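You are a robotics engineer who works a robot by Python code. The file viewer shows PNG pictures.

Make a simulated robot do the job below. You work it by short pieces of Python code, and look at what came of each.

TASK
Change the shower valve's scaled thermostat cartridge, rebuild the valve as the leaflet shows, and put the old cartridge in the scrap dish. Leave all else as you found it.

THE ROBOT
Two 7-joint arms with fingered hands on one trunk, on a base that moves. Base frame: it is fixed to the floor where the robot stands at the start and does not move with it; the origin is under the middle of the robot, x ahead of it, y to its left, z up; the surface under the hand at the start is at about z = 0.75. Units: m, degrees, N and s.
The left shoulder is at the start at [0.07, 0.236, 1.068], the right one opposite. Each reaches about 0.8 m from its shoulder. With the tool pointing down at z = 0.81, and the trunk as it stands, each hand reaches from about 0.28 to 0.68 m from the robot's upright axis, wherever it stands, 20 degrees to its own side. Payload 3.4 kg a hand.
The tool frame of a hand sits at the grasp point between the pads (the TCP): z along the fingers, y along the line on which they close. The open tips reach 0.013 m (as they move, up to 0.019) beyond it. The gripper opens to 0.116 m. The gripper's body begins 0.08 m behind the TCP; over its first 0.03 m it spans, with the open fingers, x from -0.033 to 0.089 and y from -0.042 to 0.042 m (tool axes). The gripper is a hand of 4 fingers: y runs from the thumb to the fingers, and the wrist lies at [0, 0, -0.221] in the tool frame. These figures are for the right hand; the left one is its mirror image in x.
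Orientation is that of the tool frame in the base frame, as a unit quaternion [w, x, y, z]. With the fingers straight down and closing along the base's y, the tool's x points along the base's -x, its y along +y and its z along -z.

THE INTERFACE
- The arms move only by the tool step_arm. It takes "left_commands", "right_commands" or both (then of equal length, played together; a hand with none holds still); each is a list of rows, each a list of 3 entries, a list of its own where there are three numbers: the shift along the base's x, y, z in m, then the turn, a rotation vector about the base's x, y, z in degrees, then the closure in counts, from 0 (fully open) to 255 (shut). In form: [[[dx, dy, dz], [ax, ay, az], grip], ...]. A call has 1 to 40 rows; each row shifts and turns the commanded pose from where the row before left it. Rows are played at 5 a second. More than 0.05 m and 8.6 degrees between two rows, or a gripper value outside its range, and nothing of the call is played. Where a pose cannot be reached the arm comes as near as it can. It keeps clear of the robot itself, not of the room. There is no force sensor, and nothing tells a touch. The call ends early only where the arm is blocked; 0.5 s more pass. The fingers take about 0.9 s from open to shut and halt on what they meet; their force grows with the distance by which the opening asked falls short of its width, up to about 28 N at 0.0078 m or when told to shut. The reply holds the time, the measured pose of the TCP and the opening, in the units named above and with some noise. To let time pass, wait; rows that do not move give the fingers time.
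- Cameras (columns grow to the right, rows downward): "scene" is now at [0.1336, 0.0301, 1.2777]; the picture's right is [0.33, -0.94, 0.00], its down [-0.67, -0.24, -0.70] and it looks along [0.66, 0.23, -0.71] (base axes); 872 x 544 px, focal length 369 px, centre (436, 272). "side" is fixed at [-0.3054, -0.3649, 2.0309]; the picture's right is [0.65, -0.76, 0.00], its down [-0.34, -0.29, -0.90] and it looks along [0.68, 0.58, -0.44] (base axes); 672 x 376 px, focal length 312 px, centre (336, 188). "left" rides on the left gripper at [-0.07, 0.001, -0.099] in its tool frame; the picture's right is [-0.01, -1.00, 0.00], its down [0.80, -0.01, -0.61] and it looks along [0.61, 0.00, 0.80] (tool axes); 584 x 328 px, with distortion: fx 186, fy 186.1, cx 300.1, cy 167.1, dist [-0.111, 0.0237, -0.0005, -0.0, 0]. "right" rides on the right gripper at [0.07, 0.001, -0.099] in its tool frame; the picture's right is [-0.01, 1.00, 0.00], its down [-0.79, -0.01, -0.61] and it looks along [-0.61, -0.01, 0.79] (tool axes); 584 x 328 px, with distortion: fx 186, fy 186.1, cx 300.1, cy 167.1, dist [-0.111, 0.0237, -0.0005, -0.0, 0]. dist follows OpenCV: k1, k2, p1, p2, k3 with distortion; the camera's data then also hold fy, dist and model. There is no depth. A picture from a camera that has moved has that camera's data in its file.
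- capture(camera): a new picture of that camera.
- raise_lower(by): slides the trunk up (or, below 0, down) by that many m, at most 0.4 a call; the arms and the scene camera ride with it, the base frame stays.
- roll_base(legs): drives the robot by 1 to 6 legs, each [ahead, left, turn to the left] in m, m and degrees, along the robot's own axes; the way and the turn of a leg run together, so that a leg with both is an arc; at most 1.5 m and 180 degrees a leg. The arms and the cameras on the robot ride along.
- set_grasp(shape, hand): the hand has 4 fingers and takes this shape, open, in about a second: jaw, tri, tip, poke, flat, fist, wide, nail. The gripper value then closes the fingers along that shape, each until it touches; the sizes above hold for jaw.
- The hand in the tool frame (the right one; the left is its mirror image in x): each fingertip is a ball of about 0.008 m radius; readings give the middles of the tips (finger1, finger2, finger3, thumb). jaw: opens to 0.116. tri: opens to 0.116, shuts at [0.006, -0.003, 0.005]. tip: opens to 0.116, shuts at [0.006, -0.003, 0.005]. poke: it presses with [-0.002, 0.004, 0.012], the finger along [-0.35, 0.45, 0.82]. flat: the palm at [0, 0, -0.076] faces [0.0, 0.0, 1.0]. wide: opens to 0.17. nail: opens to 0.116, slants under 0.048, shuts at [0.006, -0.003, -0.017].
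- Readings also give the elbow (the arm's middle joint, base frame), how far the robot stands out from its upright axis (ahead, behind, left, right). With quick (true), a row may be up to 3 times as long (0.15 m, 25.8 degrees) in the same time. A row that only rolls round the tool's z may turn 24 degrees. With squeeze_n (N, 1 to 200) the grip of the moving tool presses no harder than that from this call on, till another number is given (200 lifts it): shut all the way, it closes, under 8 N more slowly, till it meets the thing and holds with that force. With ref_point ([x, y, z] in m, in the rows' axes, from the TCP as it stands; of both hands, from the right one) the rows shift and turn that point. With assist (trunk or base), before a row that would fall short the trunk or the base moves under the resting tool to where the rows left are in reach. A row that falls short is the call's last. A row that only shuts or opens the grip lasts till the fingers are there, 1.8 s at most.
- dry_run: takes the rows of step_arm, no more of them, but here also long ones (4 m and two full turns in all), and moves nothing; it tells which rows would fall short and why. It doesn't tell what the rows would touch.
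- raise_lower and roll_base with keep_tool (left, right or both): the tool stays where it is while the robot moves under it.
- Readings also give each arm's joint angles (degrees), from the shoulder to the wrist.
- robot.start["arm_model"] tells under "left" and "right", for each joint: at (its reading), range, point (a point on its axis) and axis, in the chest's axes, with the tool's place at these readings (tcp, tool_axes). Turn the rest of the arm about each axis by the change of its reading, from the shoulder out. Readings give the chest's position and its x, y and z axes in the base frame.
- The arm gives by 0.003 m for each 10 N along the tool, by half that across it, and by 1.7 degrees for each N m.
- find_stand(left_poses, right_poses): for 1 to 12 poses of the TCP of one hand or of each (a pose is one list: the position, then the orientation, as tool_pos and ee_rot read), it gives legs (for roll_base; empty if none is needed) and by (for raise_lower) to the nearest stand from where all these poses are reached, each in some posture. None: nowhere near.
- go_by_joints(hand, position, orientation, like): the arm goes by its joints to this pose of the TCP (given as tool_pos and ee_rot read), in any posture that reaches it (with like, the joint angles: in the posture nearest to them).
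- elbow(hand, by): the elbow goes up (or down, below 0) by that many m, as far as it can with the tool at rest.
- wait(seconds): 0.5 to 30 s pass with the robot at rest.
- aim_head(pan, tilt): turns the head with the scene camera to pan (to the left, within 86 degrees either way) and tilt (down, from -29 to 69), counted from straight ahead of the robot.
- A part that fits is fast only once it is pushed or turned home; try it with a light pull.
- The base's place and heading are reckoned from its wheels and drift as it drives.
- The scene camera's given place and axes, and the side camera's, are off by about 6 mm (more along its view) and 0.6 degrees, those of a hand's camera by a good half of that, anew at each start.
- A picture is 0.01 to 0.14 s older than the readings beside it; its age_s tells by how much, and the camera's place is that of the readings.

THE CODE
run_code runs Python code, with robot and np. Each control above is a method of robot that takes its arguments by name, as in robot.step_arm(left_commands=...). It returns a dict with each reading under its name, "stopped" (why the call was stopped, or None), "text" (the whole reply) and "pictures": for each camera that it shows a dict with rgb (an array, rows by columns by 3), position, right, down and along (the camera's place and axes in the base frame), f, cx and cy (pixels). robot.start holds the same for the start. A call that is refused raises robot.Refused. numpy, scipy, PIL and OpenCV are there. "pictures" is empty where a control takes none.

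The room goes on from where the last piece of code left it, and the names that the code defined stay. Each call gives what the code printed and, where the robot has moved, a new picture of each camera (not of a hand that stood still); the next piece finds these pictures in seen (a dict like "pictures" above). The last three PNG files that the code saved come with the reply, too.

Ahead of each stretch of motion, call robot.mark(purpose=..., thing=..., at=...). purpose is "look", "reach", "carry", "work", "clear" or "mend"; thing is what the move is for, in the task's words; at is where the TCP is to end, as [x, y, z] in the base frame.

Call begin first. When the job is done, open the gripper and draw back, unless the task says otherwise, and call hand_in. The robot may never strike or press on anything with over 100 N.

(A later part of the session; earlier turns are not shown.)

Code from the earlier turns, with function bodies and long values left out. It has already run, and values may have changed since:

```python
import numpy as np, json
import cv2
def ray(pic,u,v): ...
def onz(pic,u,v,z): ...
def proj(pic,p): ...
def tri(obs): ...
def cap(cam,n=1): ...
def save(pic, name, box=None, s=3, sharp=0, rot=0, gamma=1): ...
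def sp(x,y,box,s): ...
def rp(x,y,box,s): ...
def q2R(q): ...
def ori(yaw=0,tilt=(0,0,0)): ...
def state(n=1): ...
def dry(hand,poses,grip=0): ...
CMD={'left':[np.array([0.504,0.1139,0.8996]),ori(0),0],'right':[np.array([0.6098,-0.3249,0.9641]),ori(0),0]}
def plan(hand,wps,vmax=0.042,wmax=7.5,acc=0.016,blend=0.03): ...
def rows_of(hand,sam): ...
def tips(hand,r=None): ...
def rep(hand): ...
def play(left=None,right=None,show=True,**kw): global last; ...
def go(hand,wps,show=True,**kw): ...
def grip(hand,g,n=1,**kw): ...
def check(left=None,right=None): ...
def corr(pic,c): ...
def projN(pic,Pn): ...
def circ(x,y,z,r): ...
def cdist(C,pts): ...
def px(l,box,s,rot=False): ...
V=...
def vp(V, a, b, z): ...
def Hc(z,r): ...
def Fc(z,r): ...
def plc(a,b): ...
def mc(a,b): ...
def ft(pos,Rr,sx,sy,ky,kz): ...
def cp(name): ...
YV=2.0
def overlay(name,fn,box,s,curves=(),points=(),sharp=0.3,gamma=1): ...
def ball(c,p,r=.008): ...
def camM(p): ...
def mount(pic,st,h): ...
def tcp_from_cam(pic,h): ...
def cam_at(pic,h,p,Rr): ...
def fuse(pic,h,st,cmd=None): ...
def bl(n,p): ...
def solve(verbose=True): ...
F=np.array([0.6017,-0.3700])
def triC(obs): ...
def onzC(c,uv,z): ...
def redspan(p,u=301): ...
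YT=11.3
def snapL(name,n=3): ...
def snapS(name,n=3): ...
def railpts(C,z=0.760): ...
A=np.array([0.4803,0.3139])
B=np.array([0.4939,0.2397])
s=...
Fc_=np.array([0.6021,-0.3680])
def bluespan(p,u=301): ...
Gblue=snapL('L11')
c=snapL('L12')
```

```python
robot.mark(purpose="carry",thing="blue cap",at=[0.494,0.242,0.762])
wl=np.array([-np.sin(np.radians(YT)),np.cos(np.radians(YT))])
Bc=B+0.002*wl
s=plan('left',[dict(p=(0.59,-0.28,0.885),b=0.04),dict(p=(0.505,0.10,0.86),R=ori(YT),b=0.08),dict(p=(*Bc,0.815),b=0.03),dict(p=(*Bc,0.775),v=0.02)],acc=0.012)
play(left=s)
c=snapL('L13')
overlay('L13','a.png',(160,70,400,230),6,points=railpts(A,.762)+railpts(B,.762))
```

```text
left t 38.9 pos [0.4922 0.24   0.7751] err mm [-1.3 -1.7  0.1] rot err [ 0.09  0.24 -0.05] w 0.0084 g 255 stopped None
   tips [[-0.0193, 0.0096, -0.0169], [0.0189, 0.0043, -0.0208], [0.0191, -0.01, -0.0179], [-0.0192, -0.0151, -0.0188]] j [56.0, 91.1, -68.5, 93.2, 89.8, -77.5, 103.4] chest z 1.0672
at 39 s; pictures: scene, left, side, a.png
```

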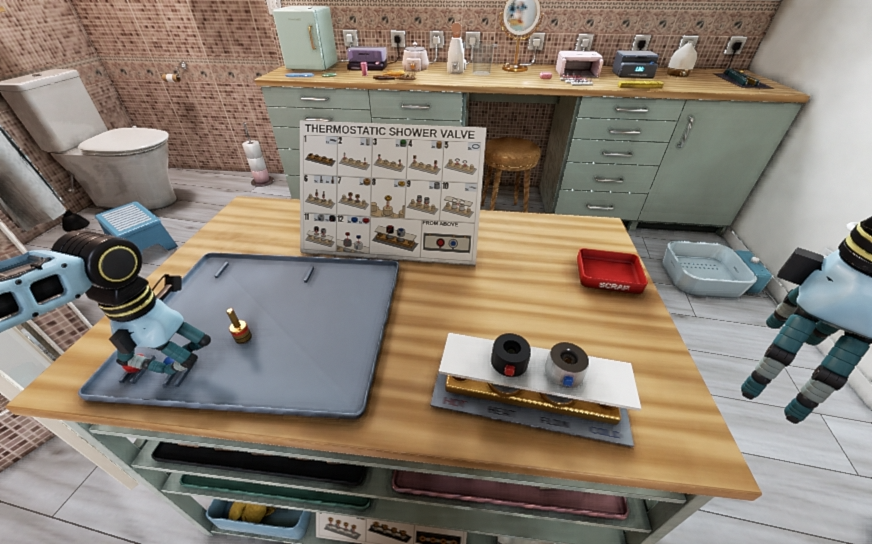

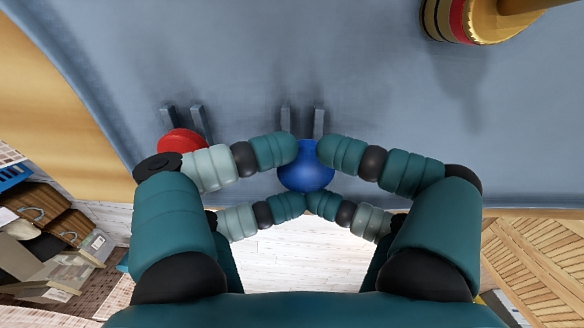

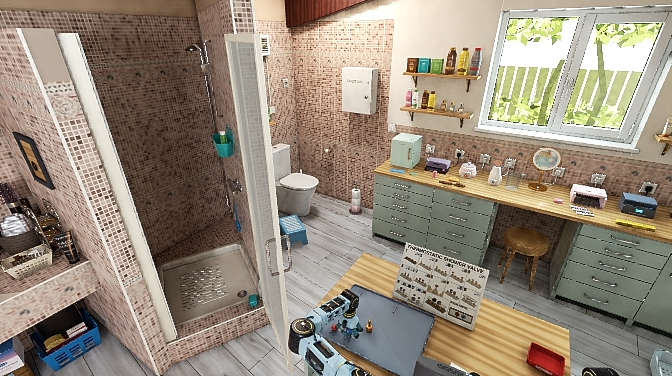

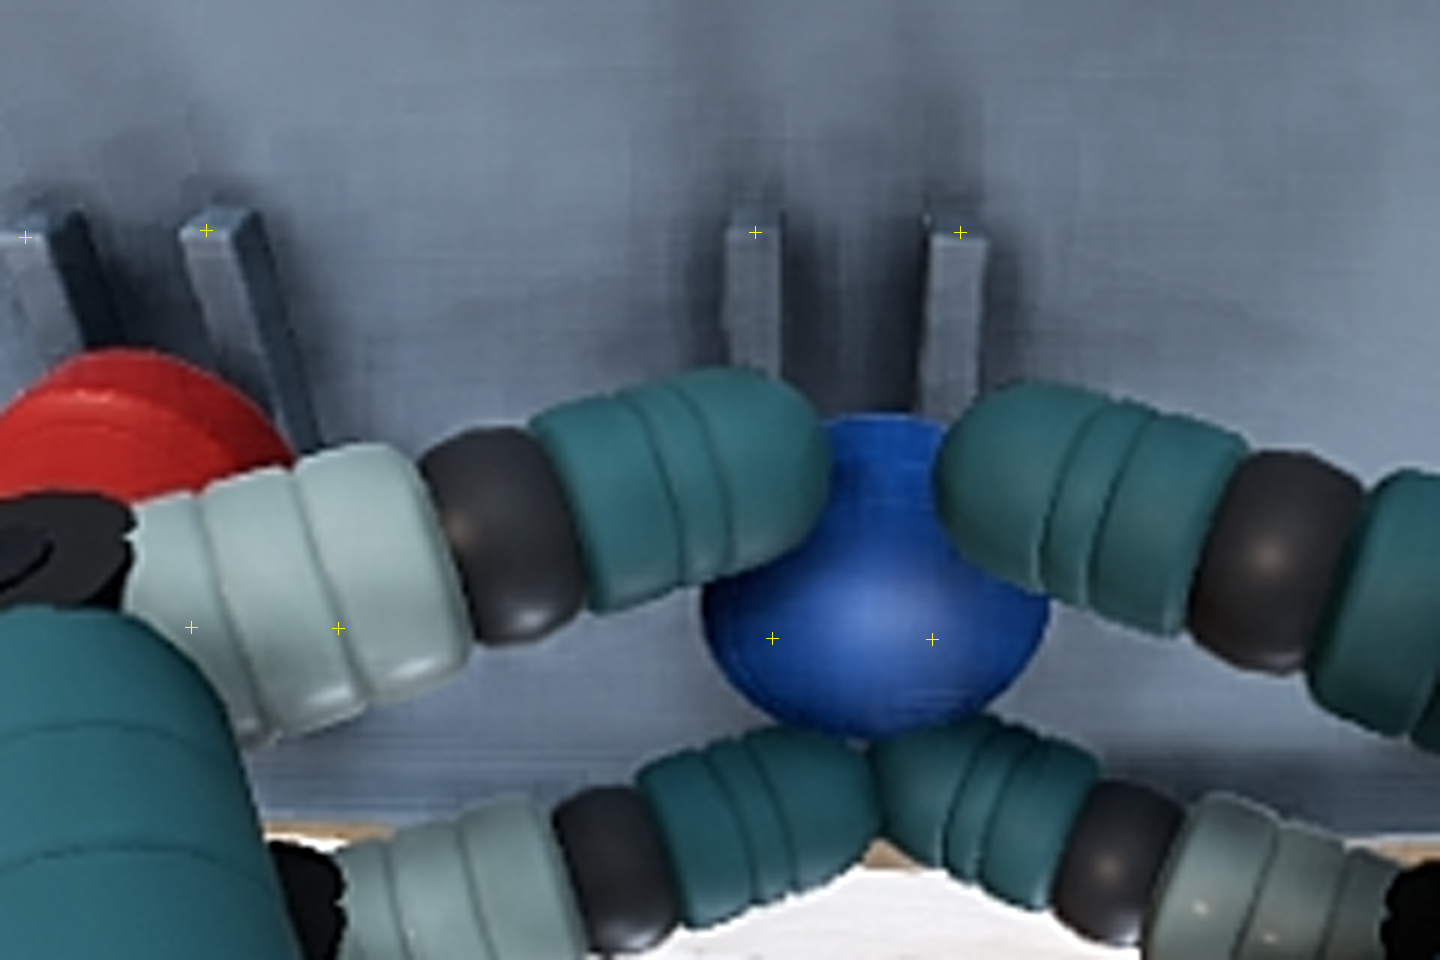

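```python
Bc=Bc+0.002*wl+np.array([0.0005,0])
go('left',[dict(p=(*Bc,0.769),v=0.005),dict(p=(*Bc,0.761),v=0.004)])
c=snapL('L14');overlay('L14','a.png',(160,70,400,230),5,points=railpts(B,.762))
robot.mark(purpose="clear",thing="blue cap",at=[0.494,0.243,0.80])
play(left=[(np.r_[Bc,0.762],ori(YT),192),(np.r_[Bc,0.762],ori(YT),192)])
c=snapL('L15');overlay('L15','b.png',(160,70,400,230),5,points=railpts(B,.762))
```

```text
left t 40.1 pos [0.4946 0.2437 0.7634] err mm [1.  0.1 2.4] rot err [ 0.1   0.13 -0.05] w 0.0085 g 255 stopped None
   tips [[-0.0193, 0.0096, -0.0169], [0.0189, 0.0043, -0.0208], [0.0191, -0.01, -0.0179], [-0.0192, -0.0151, -0.0188]] j [55.0, 90.1, -69.2, 91.7, 89.6, -75.8, 102.8] chest z 1.0673
left t 41.0 pos [0.4937 0.2433 0.7609] err mm [ 0.1 -0.3 -1.1] rot err [ 0.1   0.13 -0.05] w 0.0291 g 192 stopped None
   tips [[-0.0192, 0.0234, -0.0172], [0.0195, 0.0235, -0.0167], [0.0189, -0.0227, -0.0169], [-0.019, -0.0235, -0.0172]] j [54.9, 90.2, -69.3, 91.7, 89.6, -75.7, 102.8] chest z 1.0672
at 41 s; pictures: scene, left, side, a.png, b.png
```

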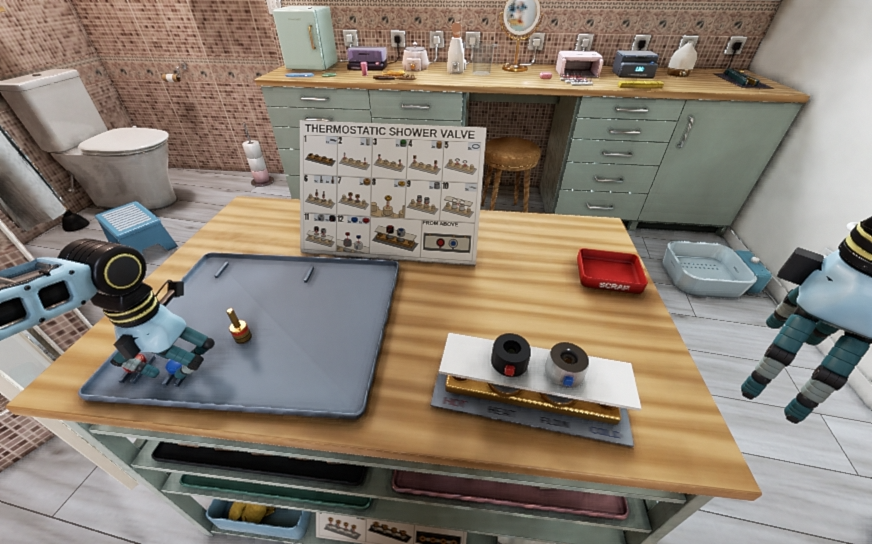

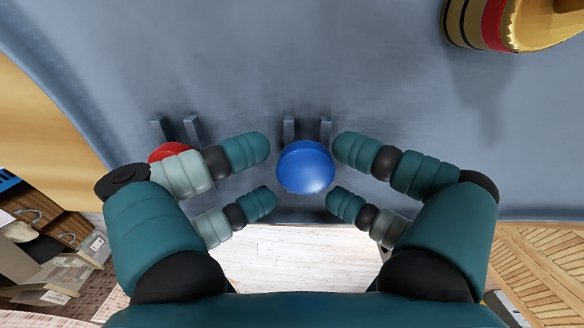

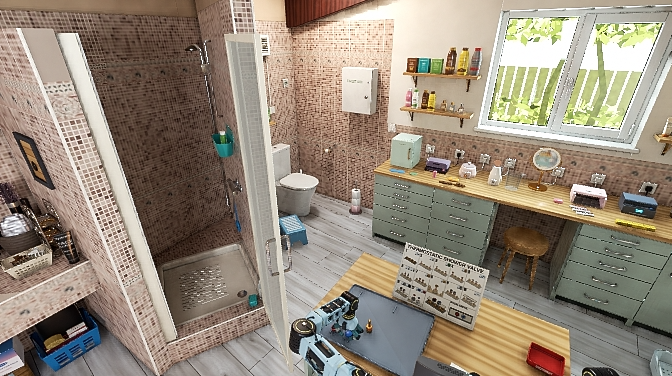

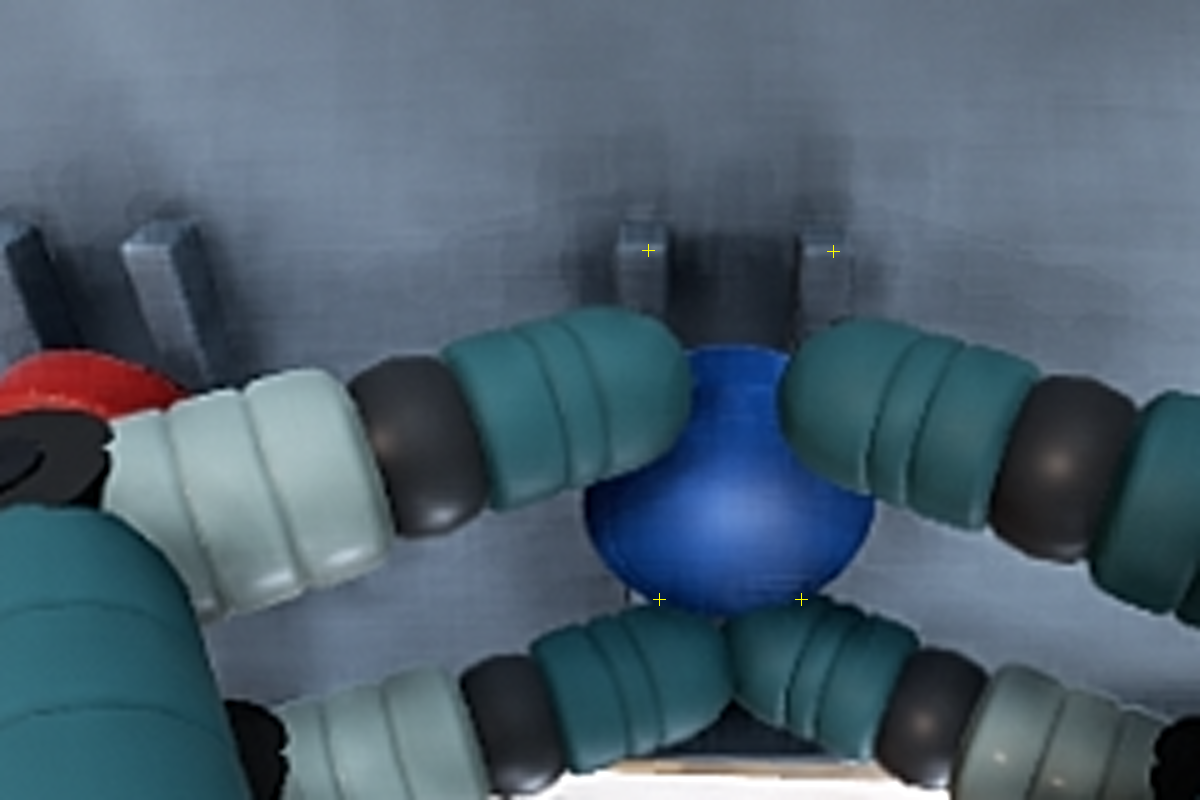

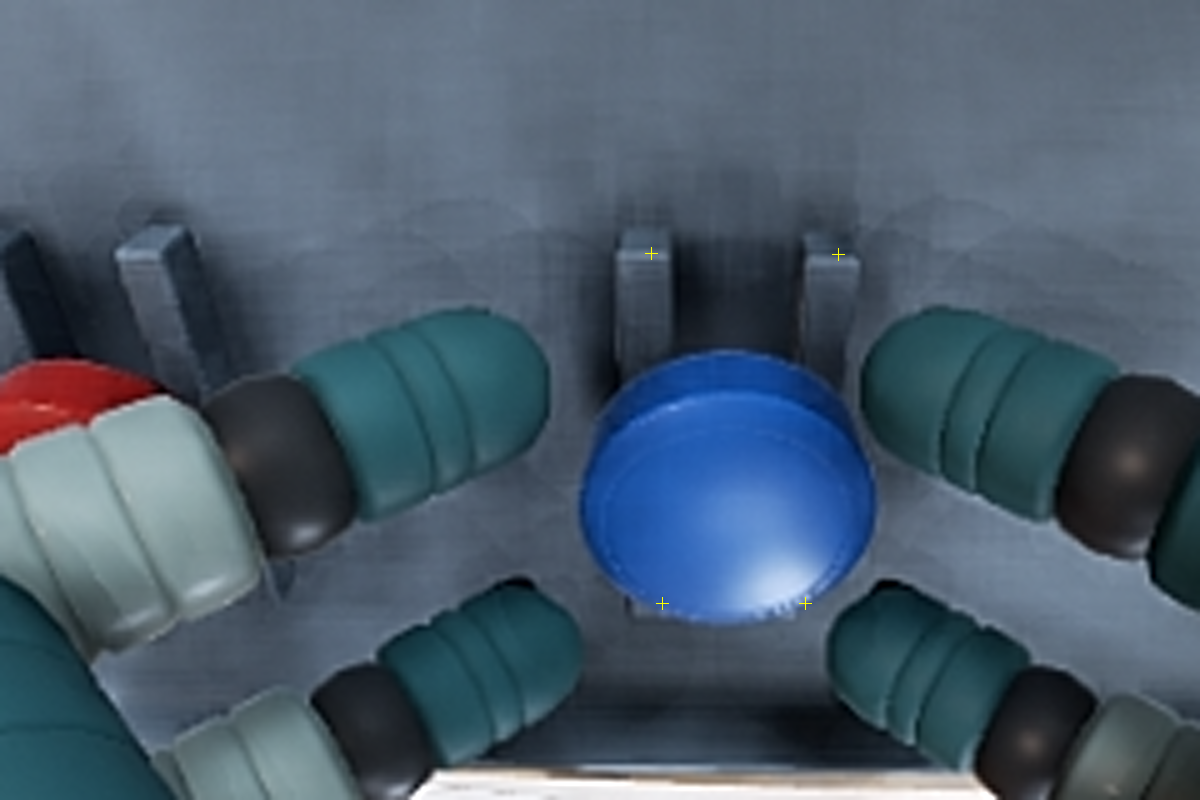

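```python
c=cp('S7')
TC={k:onzC(c,uv,0.768) for k,uv in dict(FL=(78,397),FR=(364,416),BR=(400,260),BL=(203,253)).items()};print(TC)
go('left',[dict(p=(*Bc,0.83),b=0.04,v=0.03),dict(p=(0.51,0.14,0.875),b=0.06),dict(p=(0.57,-0.15,0.895),R=ori(YV))],acc=0.014)
robot.mark(purpose="reach",thing="black HEAT knob",at=[0.599,-0.290,0.848])
last=robot.set_grasp(shape='jaw',hand='left');CMD['left'][2]=0
Hc_=np.array([0.5992,-0.2895])
go('left',[dict(p=(*Hc_,0.897),g=120,b=0.015),dict(p=(*Hc_,0.878),v=0.015)])
c=snapL('L16')
V['rr']=0.012
overlay('L16','a.png',(190,70,420,230),6,[Hc('zk','rr')(V),Hc('zk','rk')(V),Hc('zk0','rk')(V)],gamma=0.7)
save(snapS('S16'),'b.png',(450,270,600,400),7,sharp=.5,gamma=.7)
```

```text
{'FL': array([0.4092, 0.3488, 0.768 ]), 'FR': array([ 0.4902, -0.0936,  0.768 ]), 'BR': array([ 0.8613, -0.0257,  0.768 ]), 'BL': array([0.7722, 0.426 , 0.768 ])}
left t 45.2 pos [ 0.57   -0.1497  0.8964] err mm [0.  0.3 1.4] rot err [0.   0.   0.06] w 0.0291 g 192 stopped None
   tips [[-0.0192, 0.0234, -0.0172], [0.0195, 0.0235, -0.0167], [0.0189, -0.0227, -0.0169], [-0.019, -0.0235, -0.0172]] j [80.5, 38.1, -70.3, 101.5, 85.1, -104.8, 153.4] chest z 1.0726
left t 48.2 pos [ 0.5992 -0.2909  0.8795] err mm [ 0.  -1.4  1.5] rot err [0.11 0.   0.06] w 0.057 g 120 stopped None
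   tips [[-0.019, 0.036, 0.004], [0.0189, 0.0357, 0.0041], [0.0186, -0.0362, 0.0041], [-0.0191, -0.0362, 0.0039]] j [82.5, 10.1, -75.1, 77.2, 79.4, -101.4, 157.0] chest z 1.0754
at 48 s; pictures: scene, left, side, a.png, b.png
```

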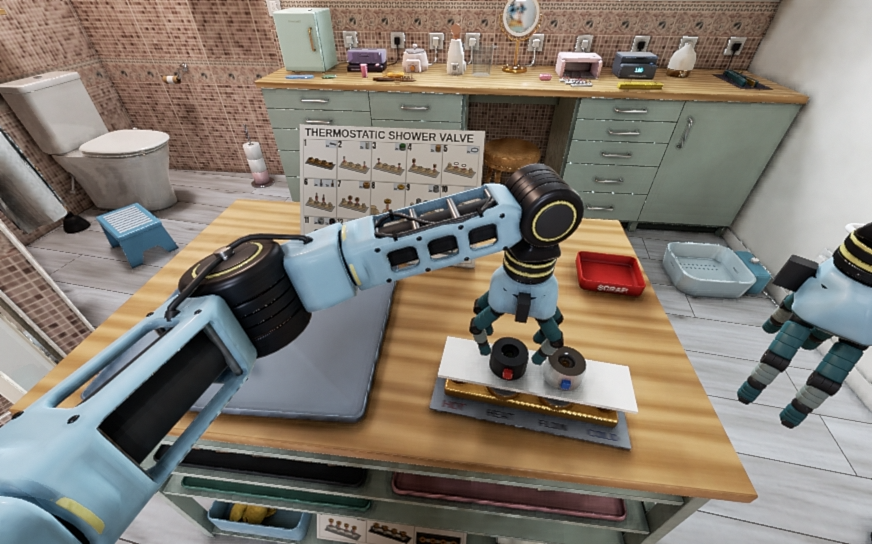

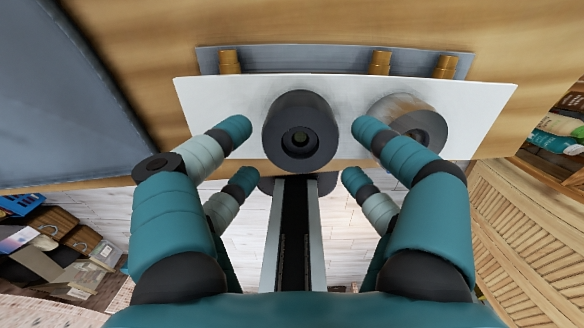

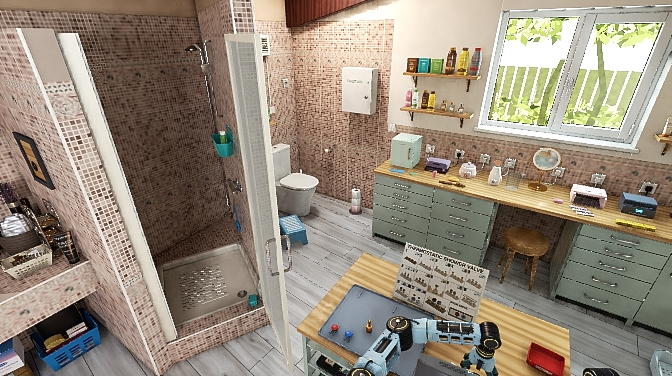

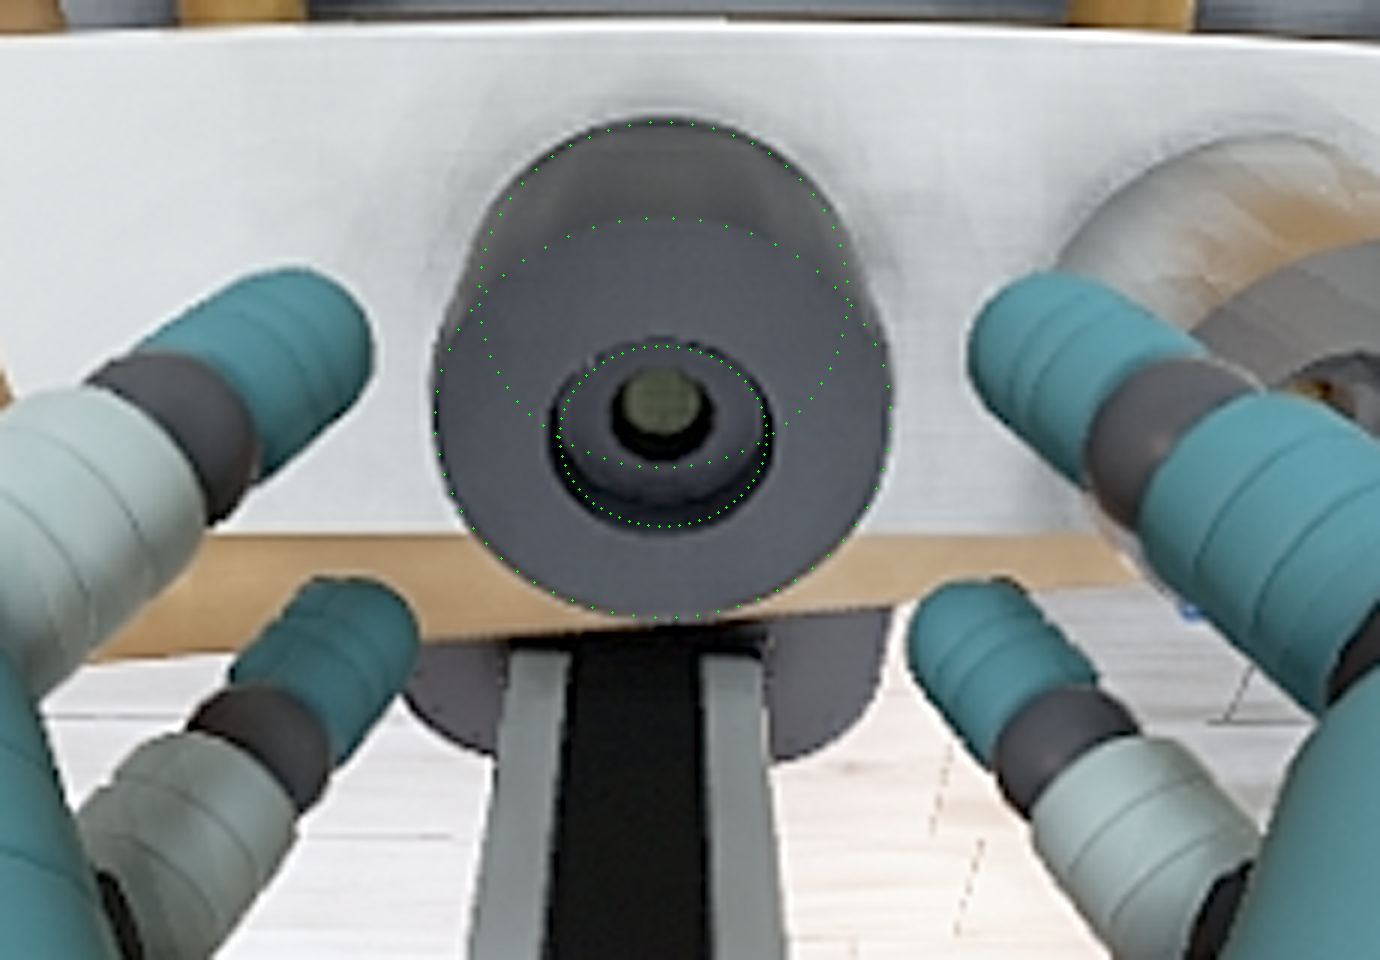

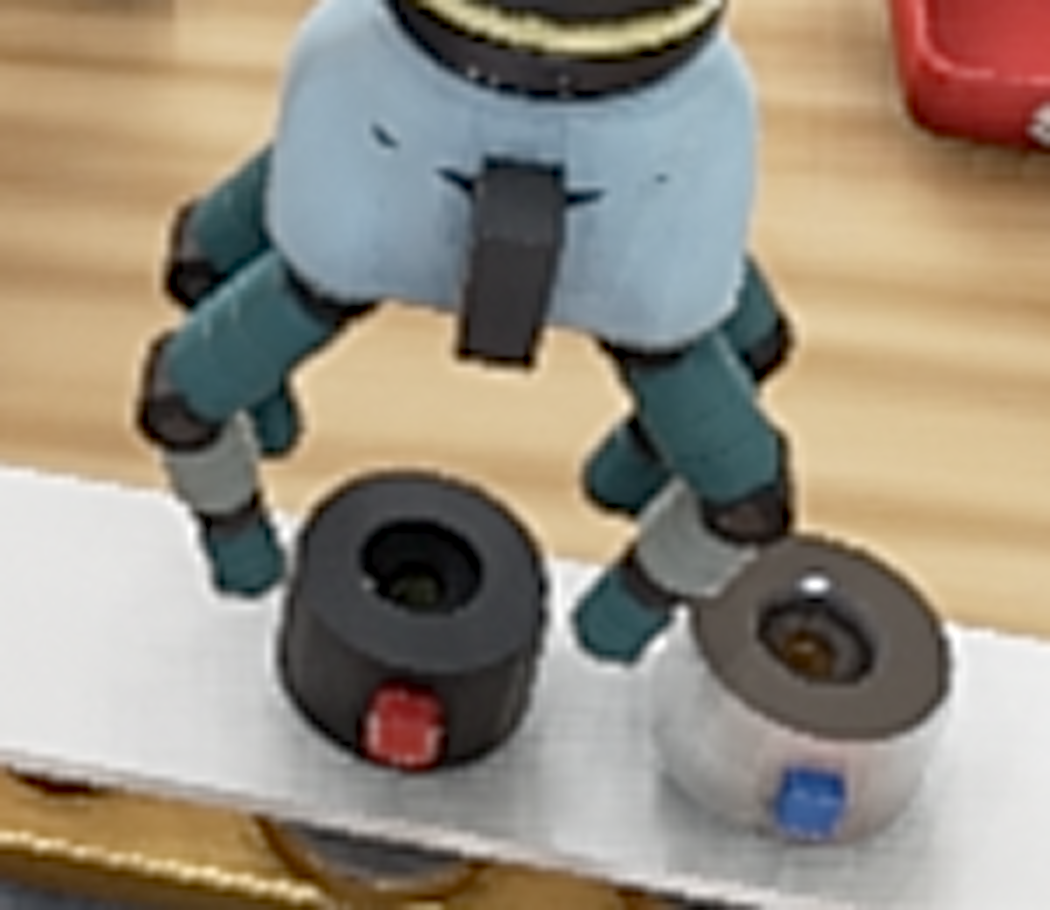

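```python
Hc_=np.array([0.5992,-0.2888])
go('left',[dict(p=(*Hc_,0.847),g=124,v=0.014)])
grip('left',255,squeeze_n=16)
Gk1=snapL('L17');save(Gk1,'a.png',(190,70,420,250),5,gamma=.7);print(Gk1['tcp'])
robot.mark(purpose="work",thing="black HEAT knob",at=[0.599,-0.290,0.895])
go('left',[dict(p=(*Hc_,0.856),v=0.003)])
c=snapL('L18');save(c,'b.png',(190,70,420,250),5,gamma=.7);print(c['tcp'])
save(snapS('S18'),'c.png',(450,270,600,400),7,sharp=.5,gamma=.7)
```

```text
left t 49.4 pos [ 0.6009 -0.2897  0.8459] err mm [ 1.7 -0.9 -1.1] rot err [0.   0.   0.06] w 0.0606 g 124 stopped None
   tips [[-0.019, 0.038, 0.005], [0.019, 0.039, 0.0048], [0.0182, -0.0386, 0.005], [-0.0184, -0.0384, 0.0037]] j [79.5, 10.4, -76.6, 77.2, 77.1, -98.6, 156.4] chest z 1.0738
left t 51.8 pos [ 0.6006 -0.2901  0.8455] err mm [ 1.4 -1.3 -1.5] rot err [-0.    0.11  0.06] w 0.039 g 255 stopped None
   tips [[-0.0185, 0.0261, 0.0042], [0.0187, 0.0278, 0.0049], [0.0195, -0.0278, 0.0038], [-0.0184, -0.0261, 0.0036]] j [79.5, 10.5, -76.6, 77.3, 77.1, -98.6, 156.5] chest z 1.0737
[ 0.5998 -0.2897  0.8463]
left t 53.0 pos [ 0.5998 -0.2905  0.8565] err mm [ 0.6 -1.7  0.5] rot err [0.   0.   0.06] w 0.0363 g 255 stopped None
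   tips [[-0.0188, 0.0244, 0.0035], [0.0198, 0.0249, 0.0038], [0.0182, -0.0261, 0.0042], [-0.0188, -0.0236, 0.0028]] j [80.2, 10.5, -75.8, 77.5, 77.6, -99.7, 156.7] chest z 1.0738
[ 0.5996 -0.2896  0.8564]
at 53 s; pictures: scene, left, side, a.png, b.png, c.png
```

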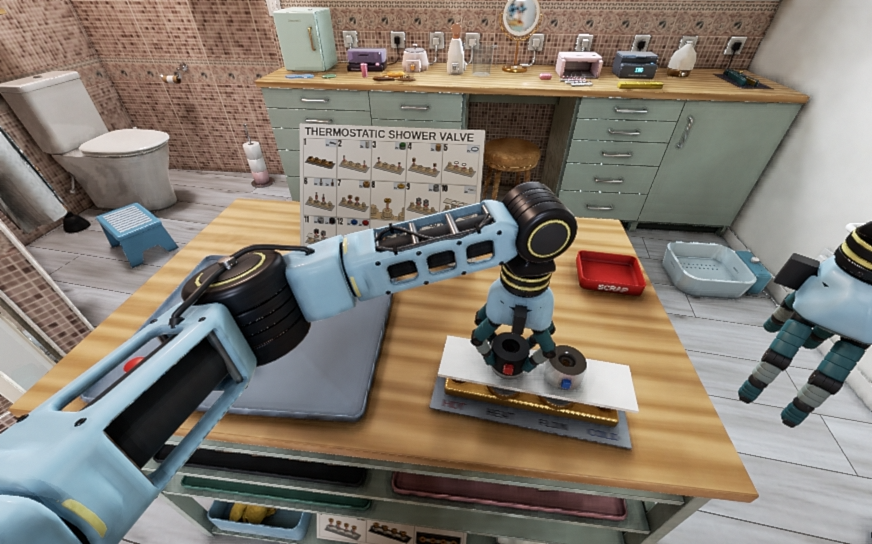

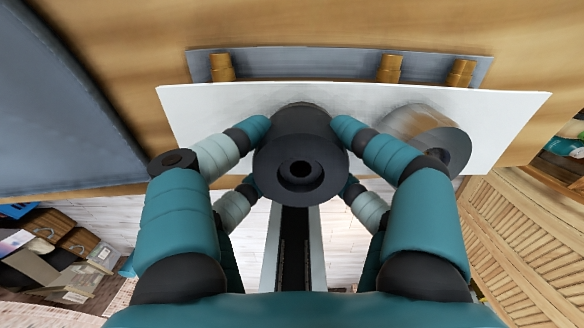

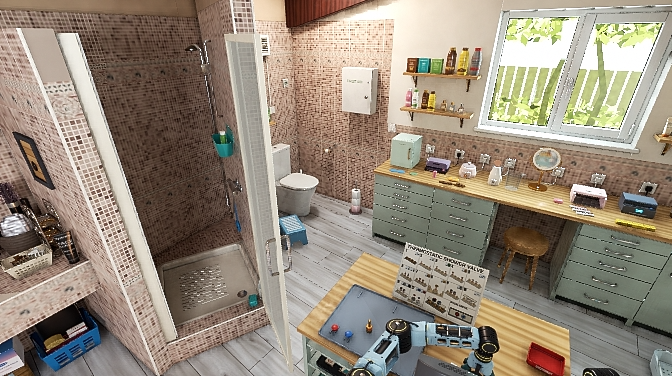

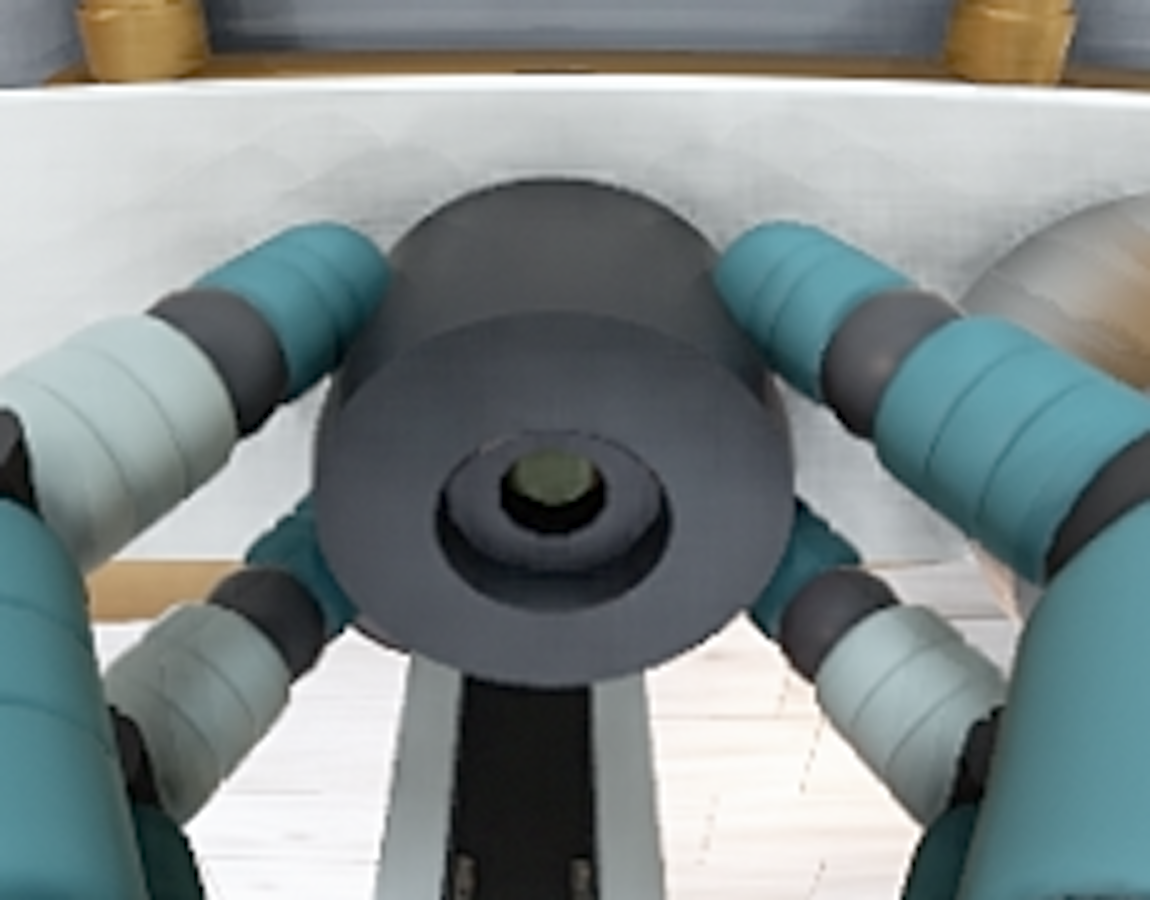

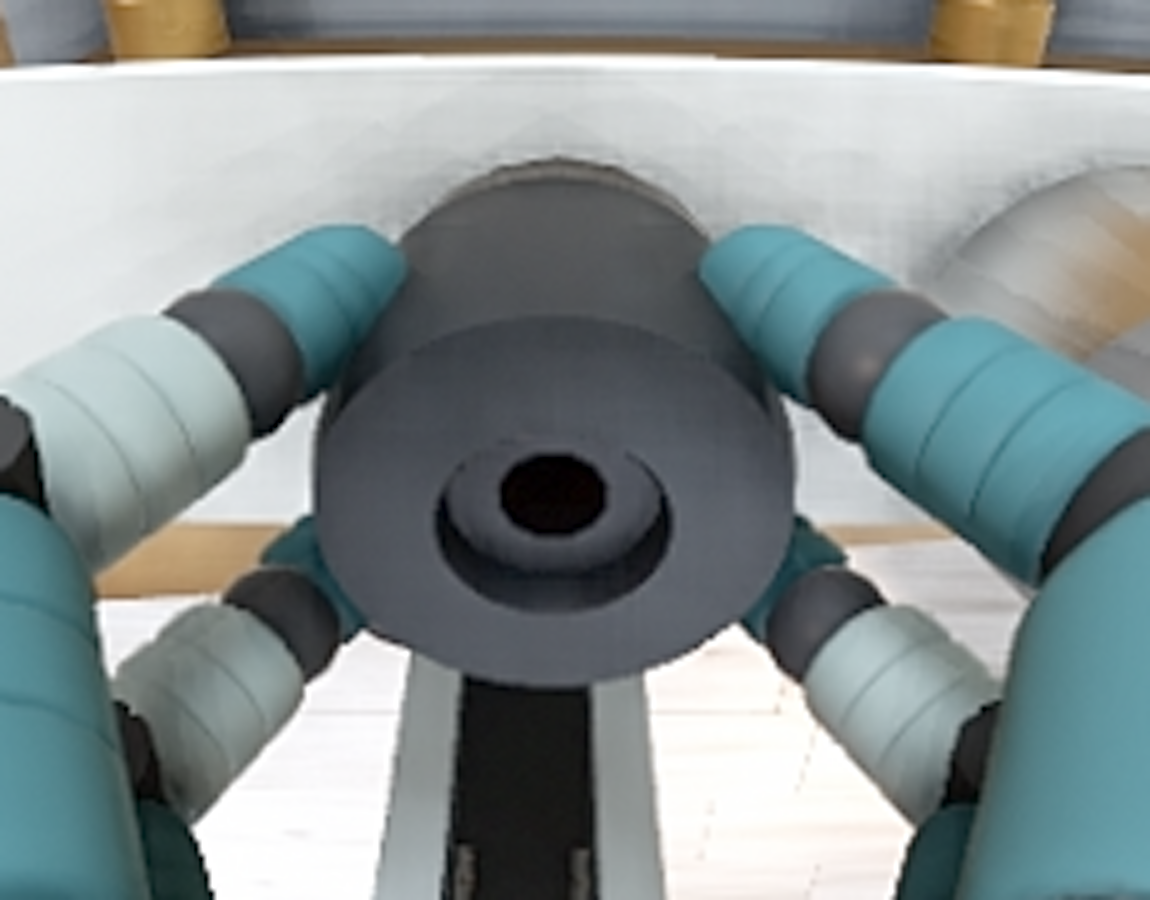

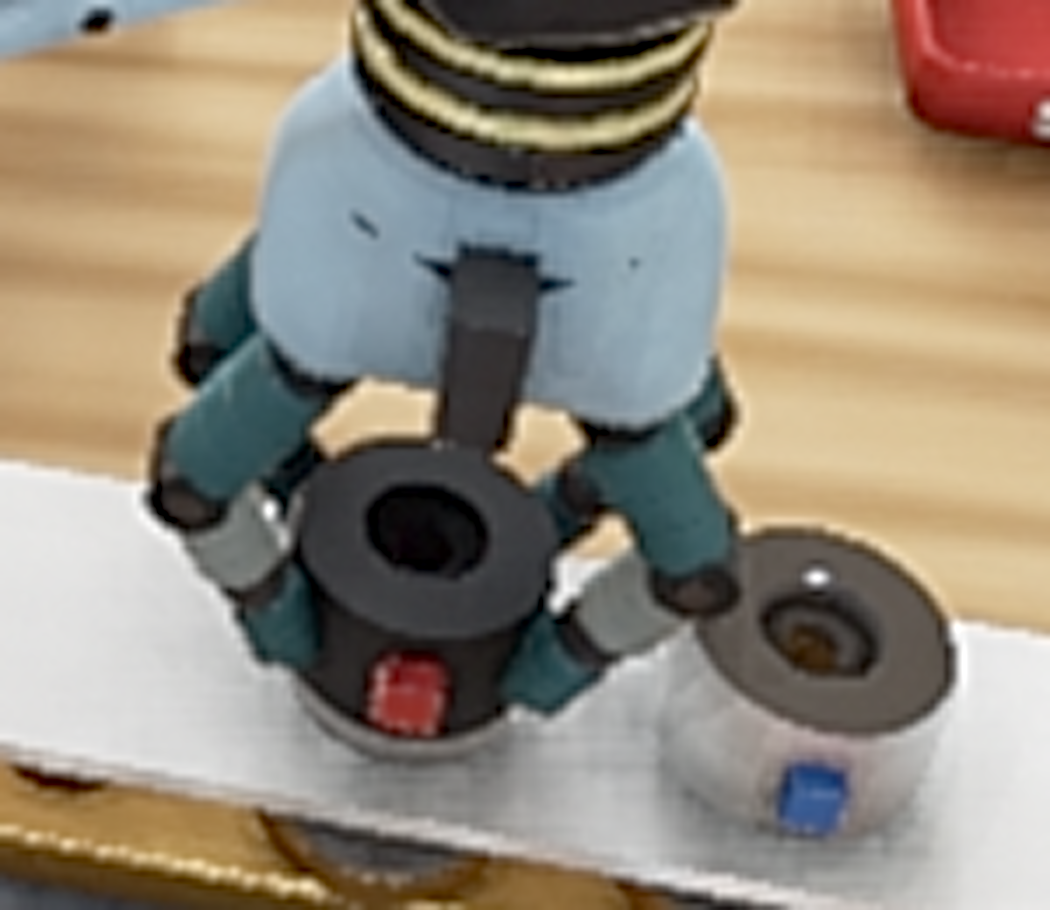

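```python
def tray(u,w):
    a=np.radians(10.5);return np.array([0.490+u*np.cos(a)-w*np.sin(a),-0.0936+u*np.sin(a)+w*np.cos(a)])
K1=tray(0.06,0.18);K2=tray(0.06,0.07);print(K1,K2)
robot.mark(purpose="carry",thing="black HEAT knob",at=[*map(float,K1),0.779])
go('left',[dict(p=(*Hc_,0.882),v=0.012,b=0.002),dict(p=(*Hc_,0.905),b=0.012),dict(p=(0.57,-0.14,0.90),b=0.05),dict(p=(*K1,0.85),b=0.04),dict(p=(*K1,0.79),b=0.002),dict(p=(*K1,0.778),v=0.005)],acc=0.014,squeeze_n=10)
c=snapL('L19');save(c,'a.png',(190,70,420,250),5,gamma=.7);print(c['tcp'])
save(snapS('S19'),'c.png',(430,310,650,430),6,sharp=.5,gamma=.8)
```

```text
[0.5162 0.0943] [ 0.5362 -0.0138]
left t 58.0 pos [0.5166 0.094  0.7772] err mm [ 0.4 -0.3 -0.8] rot err [0.   0.   0.06] w 0.035 g 255 stopped None
   tips [[-0.0192, 0.0222, 0.0039], [0.0193, 0.0242, 0.0034], [0.0191, -0.0249, 0.0035], [-0.019, -0.0235, 0.0033]] j [61.5, 80.5, -72.5, 109.6, 82.1, -81.4, 120.9] chest z 1.0758
[0.5166 0.094  0.7778]
at 58 s; pictures: scene, left, side, a.png, c.png
```

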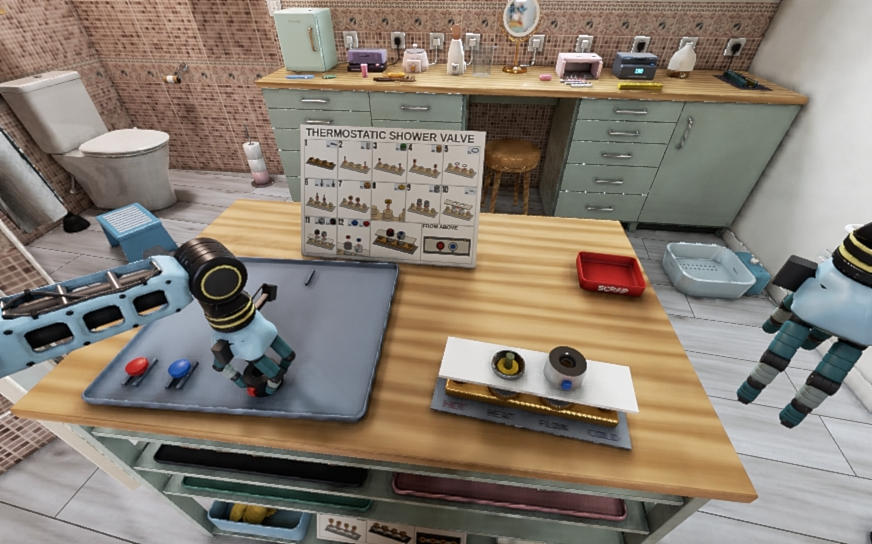

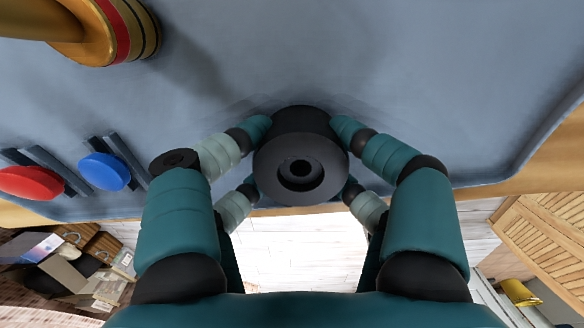

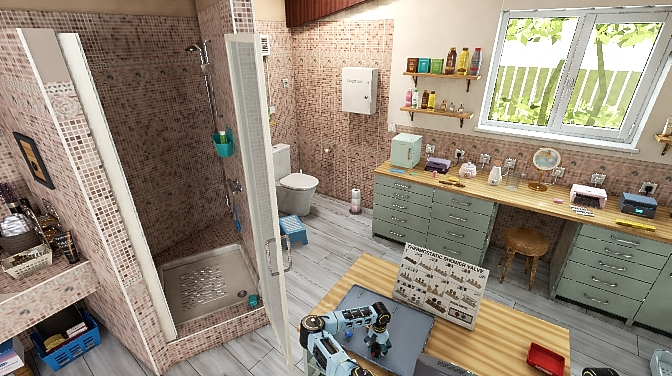

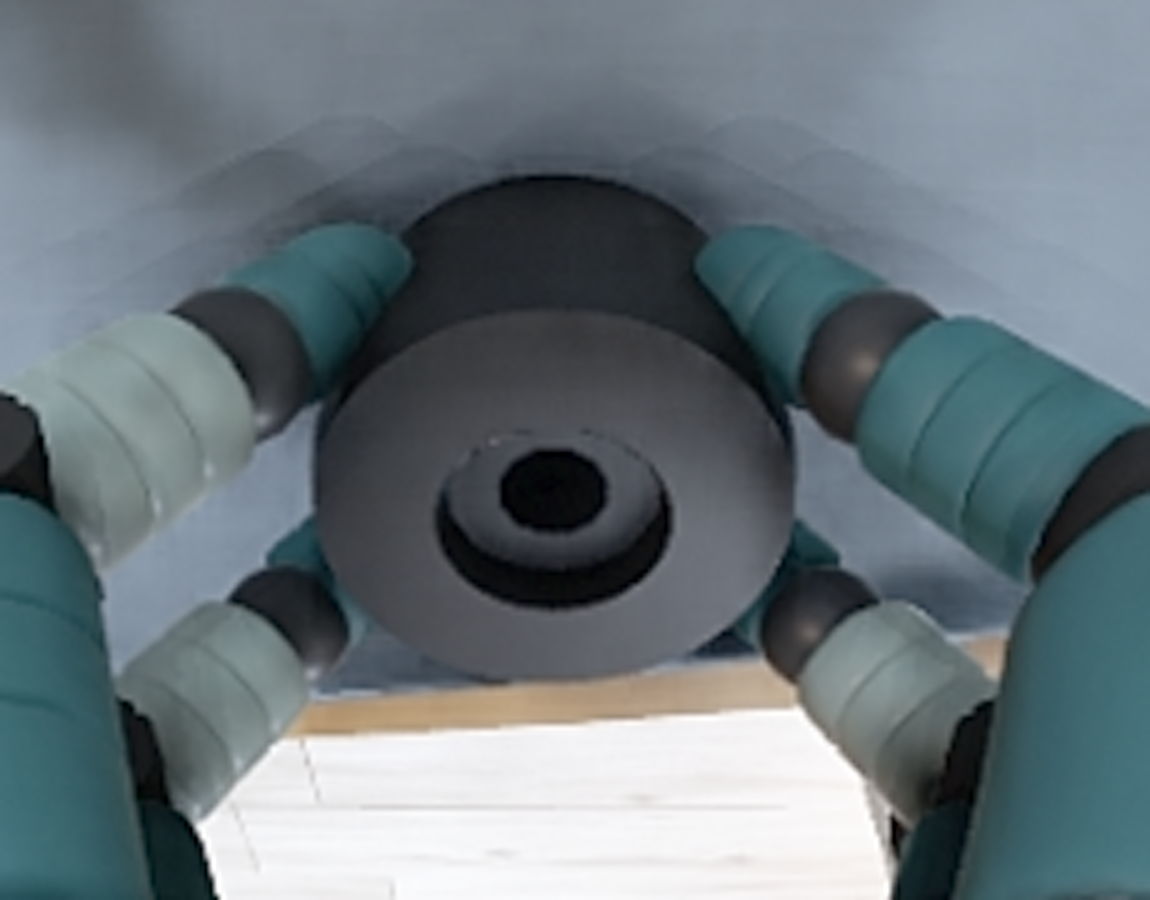

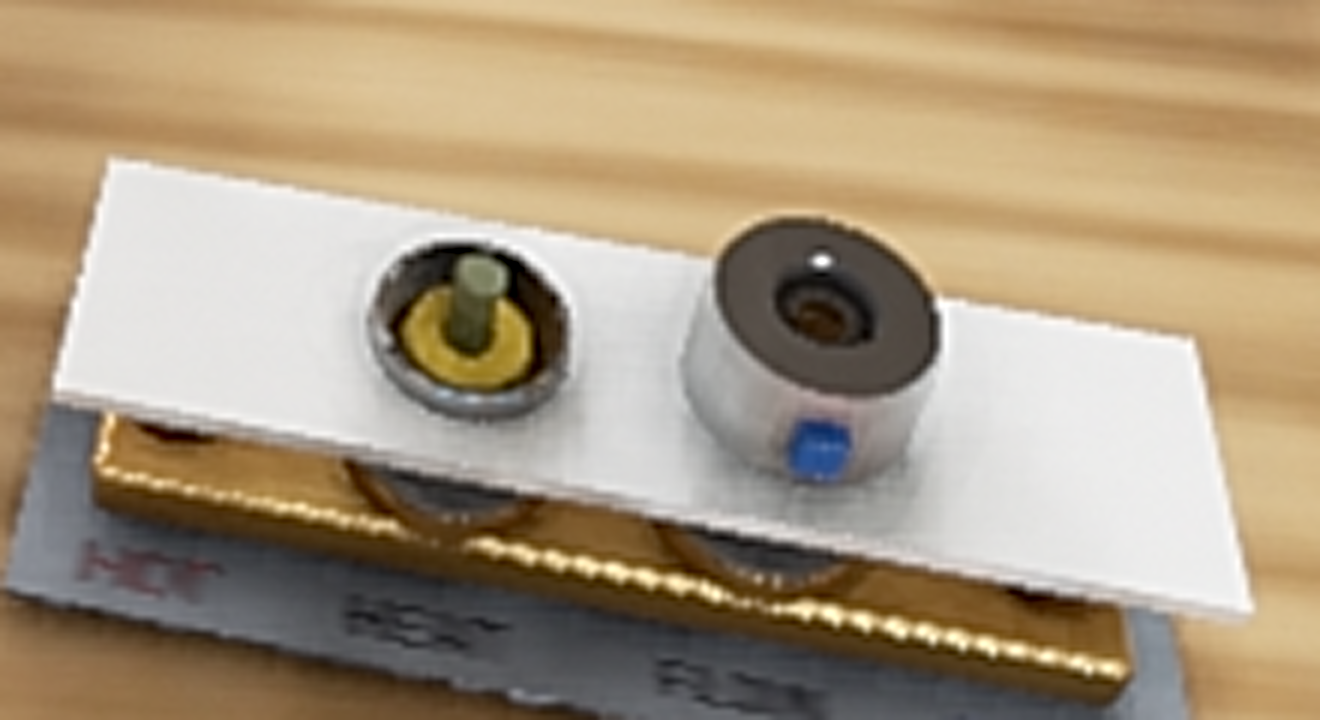

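```python
go('left',[dict(p=(*K1,0.7755),v=0.003)])
c2=snapL('L20');print(c2['tcp'],tcp_from_cam(seen['left'],'left')[0])
def shift(a,b,box):
    A_=a['rgb'][box[1]:box[3],box[0]:box[2]].mean(2).astype(np.float32);B_=b['rgb'][box[1]:box[3],box[0]:box[2]].mean(2).astype(np.float32)
    W=np.eye(2,3,dtype=np.float32)
    cc,W=cv2.findTransformECC(A_,B_,W,cv2.MOTION_TRANSLATION,(cv2.TERM_CRITERIA_COUNT|cv2.TERM_CRITERIA_EPS,100,1e-6),None,3)
    return W[:,2],round(cc,3)
print('knob',shift(c,c2,(270,140,330,200)),'caps',shift(c,c2,(0,130,135,200)))
for z in (0.002,):
    q=dict(c);q['position']=c['position']-[0,0,z];p=np.r_[B,0.775];print(projN(q,p)-projN(c,p))
```

```text
left t 58.5 pos [0.5166 0.0933 0.7751] err mm [ 0.4 -1.  -0.4] rot err [0.   0.   0.06] w 0.035 g 255 stopped None
   tips [[-0.0192, 0.0222, 0.0039], [0.0193, 0.0242, 0.0034], [0.0191, -0.0249, 0.0035], [-0.019, -0.0235, 0.0033]] j [61.3, 80.4, -72.7, 109.5, 81.9, -81.0, 120.9] chest z 1.0758
[0.5166 0.0935 0.7757] [0.5169 0.0935 0.7781]
knob (array([ 0.0036, -0.0046], dtype=float32), 1.0) caps (array([-2.7752,  1.499 ], dtype=float32), 0.989)
[[-2.0843  1.7107]]
at 59 s; pictures: scene, side
```

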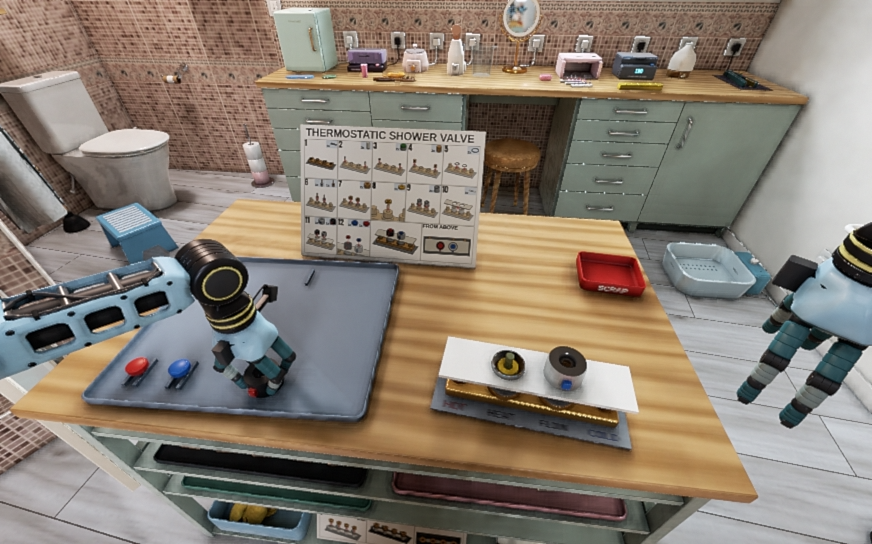

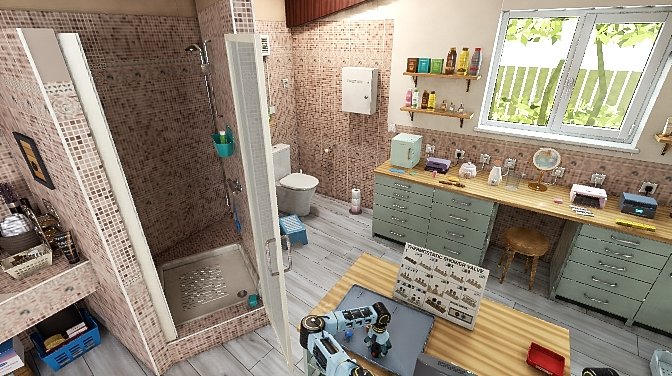

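```python
go('left',[dict(p=(*K1,0.7715),v=0.003)])
c3=snapL('L21');print(c3['tcp'])
print('knob',shift(c2,c3,(270,140,330,200)),'caps',shift(c2,c3,(0,130,135,200)))
```

```text
left t 59.1 pos [0.5166 0.0932 0.7748] err mm [ 0.4 -1.1  3.3] rot err [0.   0.   0.06] w 0.0348 g 255 stopped None
   tips [[-0.0192, 0.0222, 0.0039], [0.0193, 0.0242, 0.0034], [0.019, -0.0242, 0.0045], [-0.019, -0.0235, 0.0033]] j [61.2, 80.3, -72.7, 109.4, 81.7, -80.9, 120.9] chest z 1.0759
[0.5166 0.0935 0.7741]
knob (array([0.0163, 0.2094], dtype=float32), 0.995) caps (array([-0.9827,  0.6184], dtype=float32), 0.995)
at 59 s; pictures: scene, side
```

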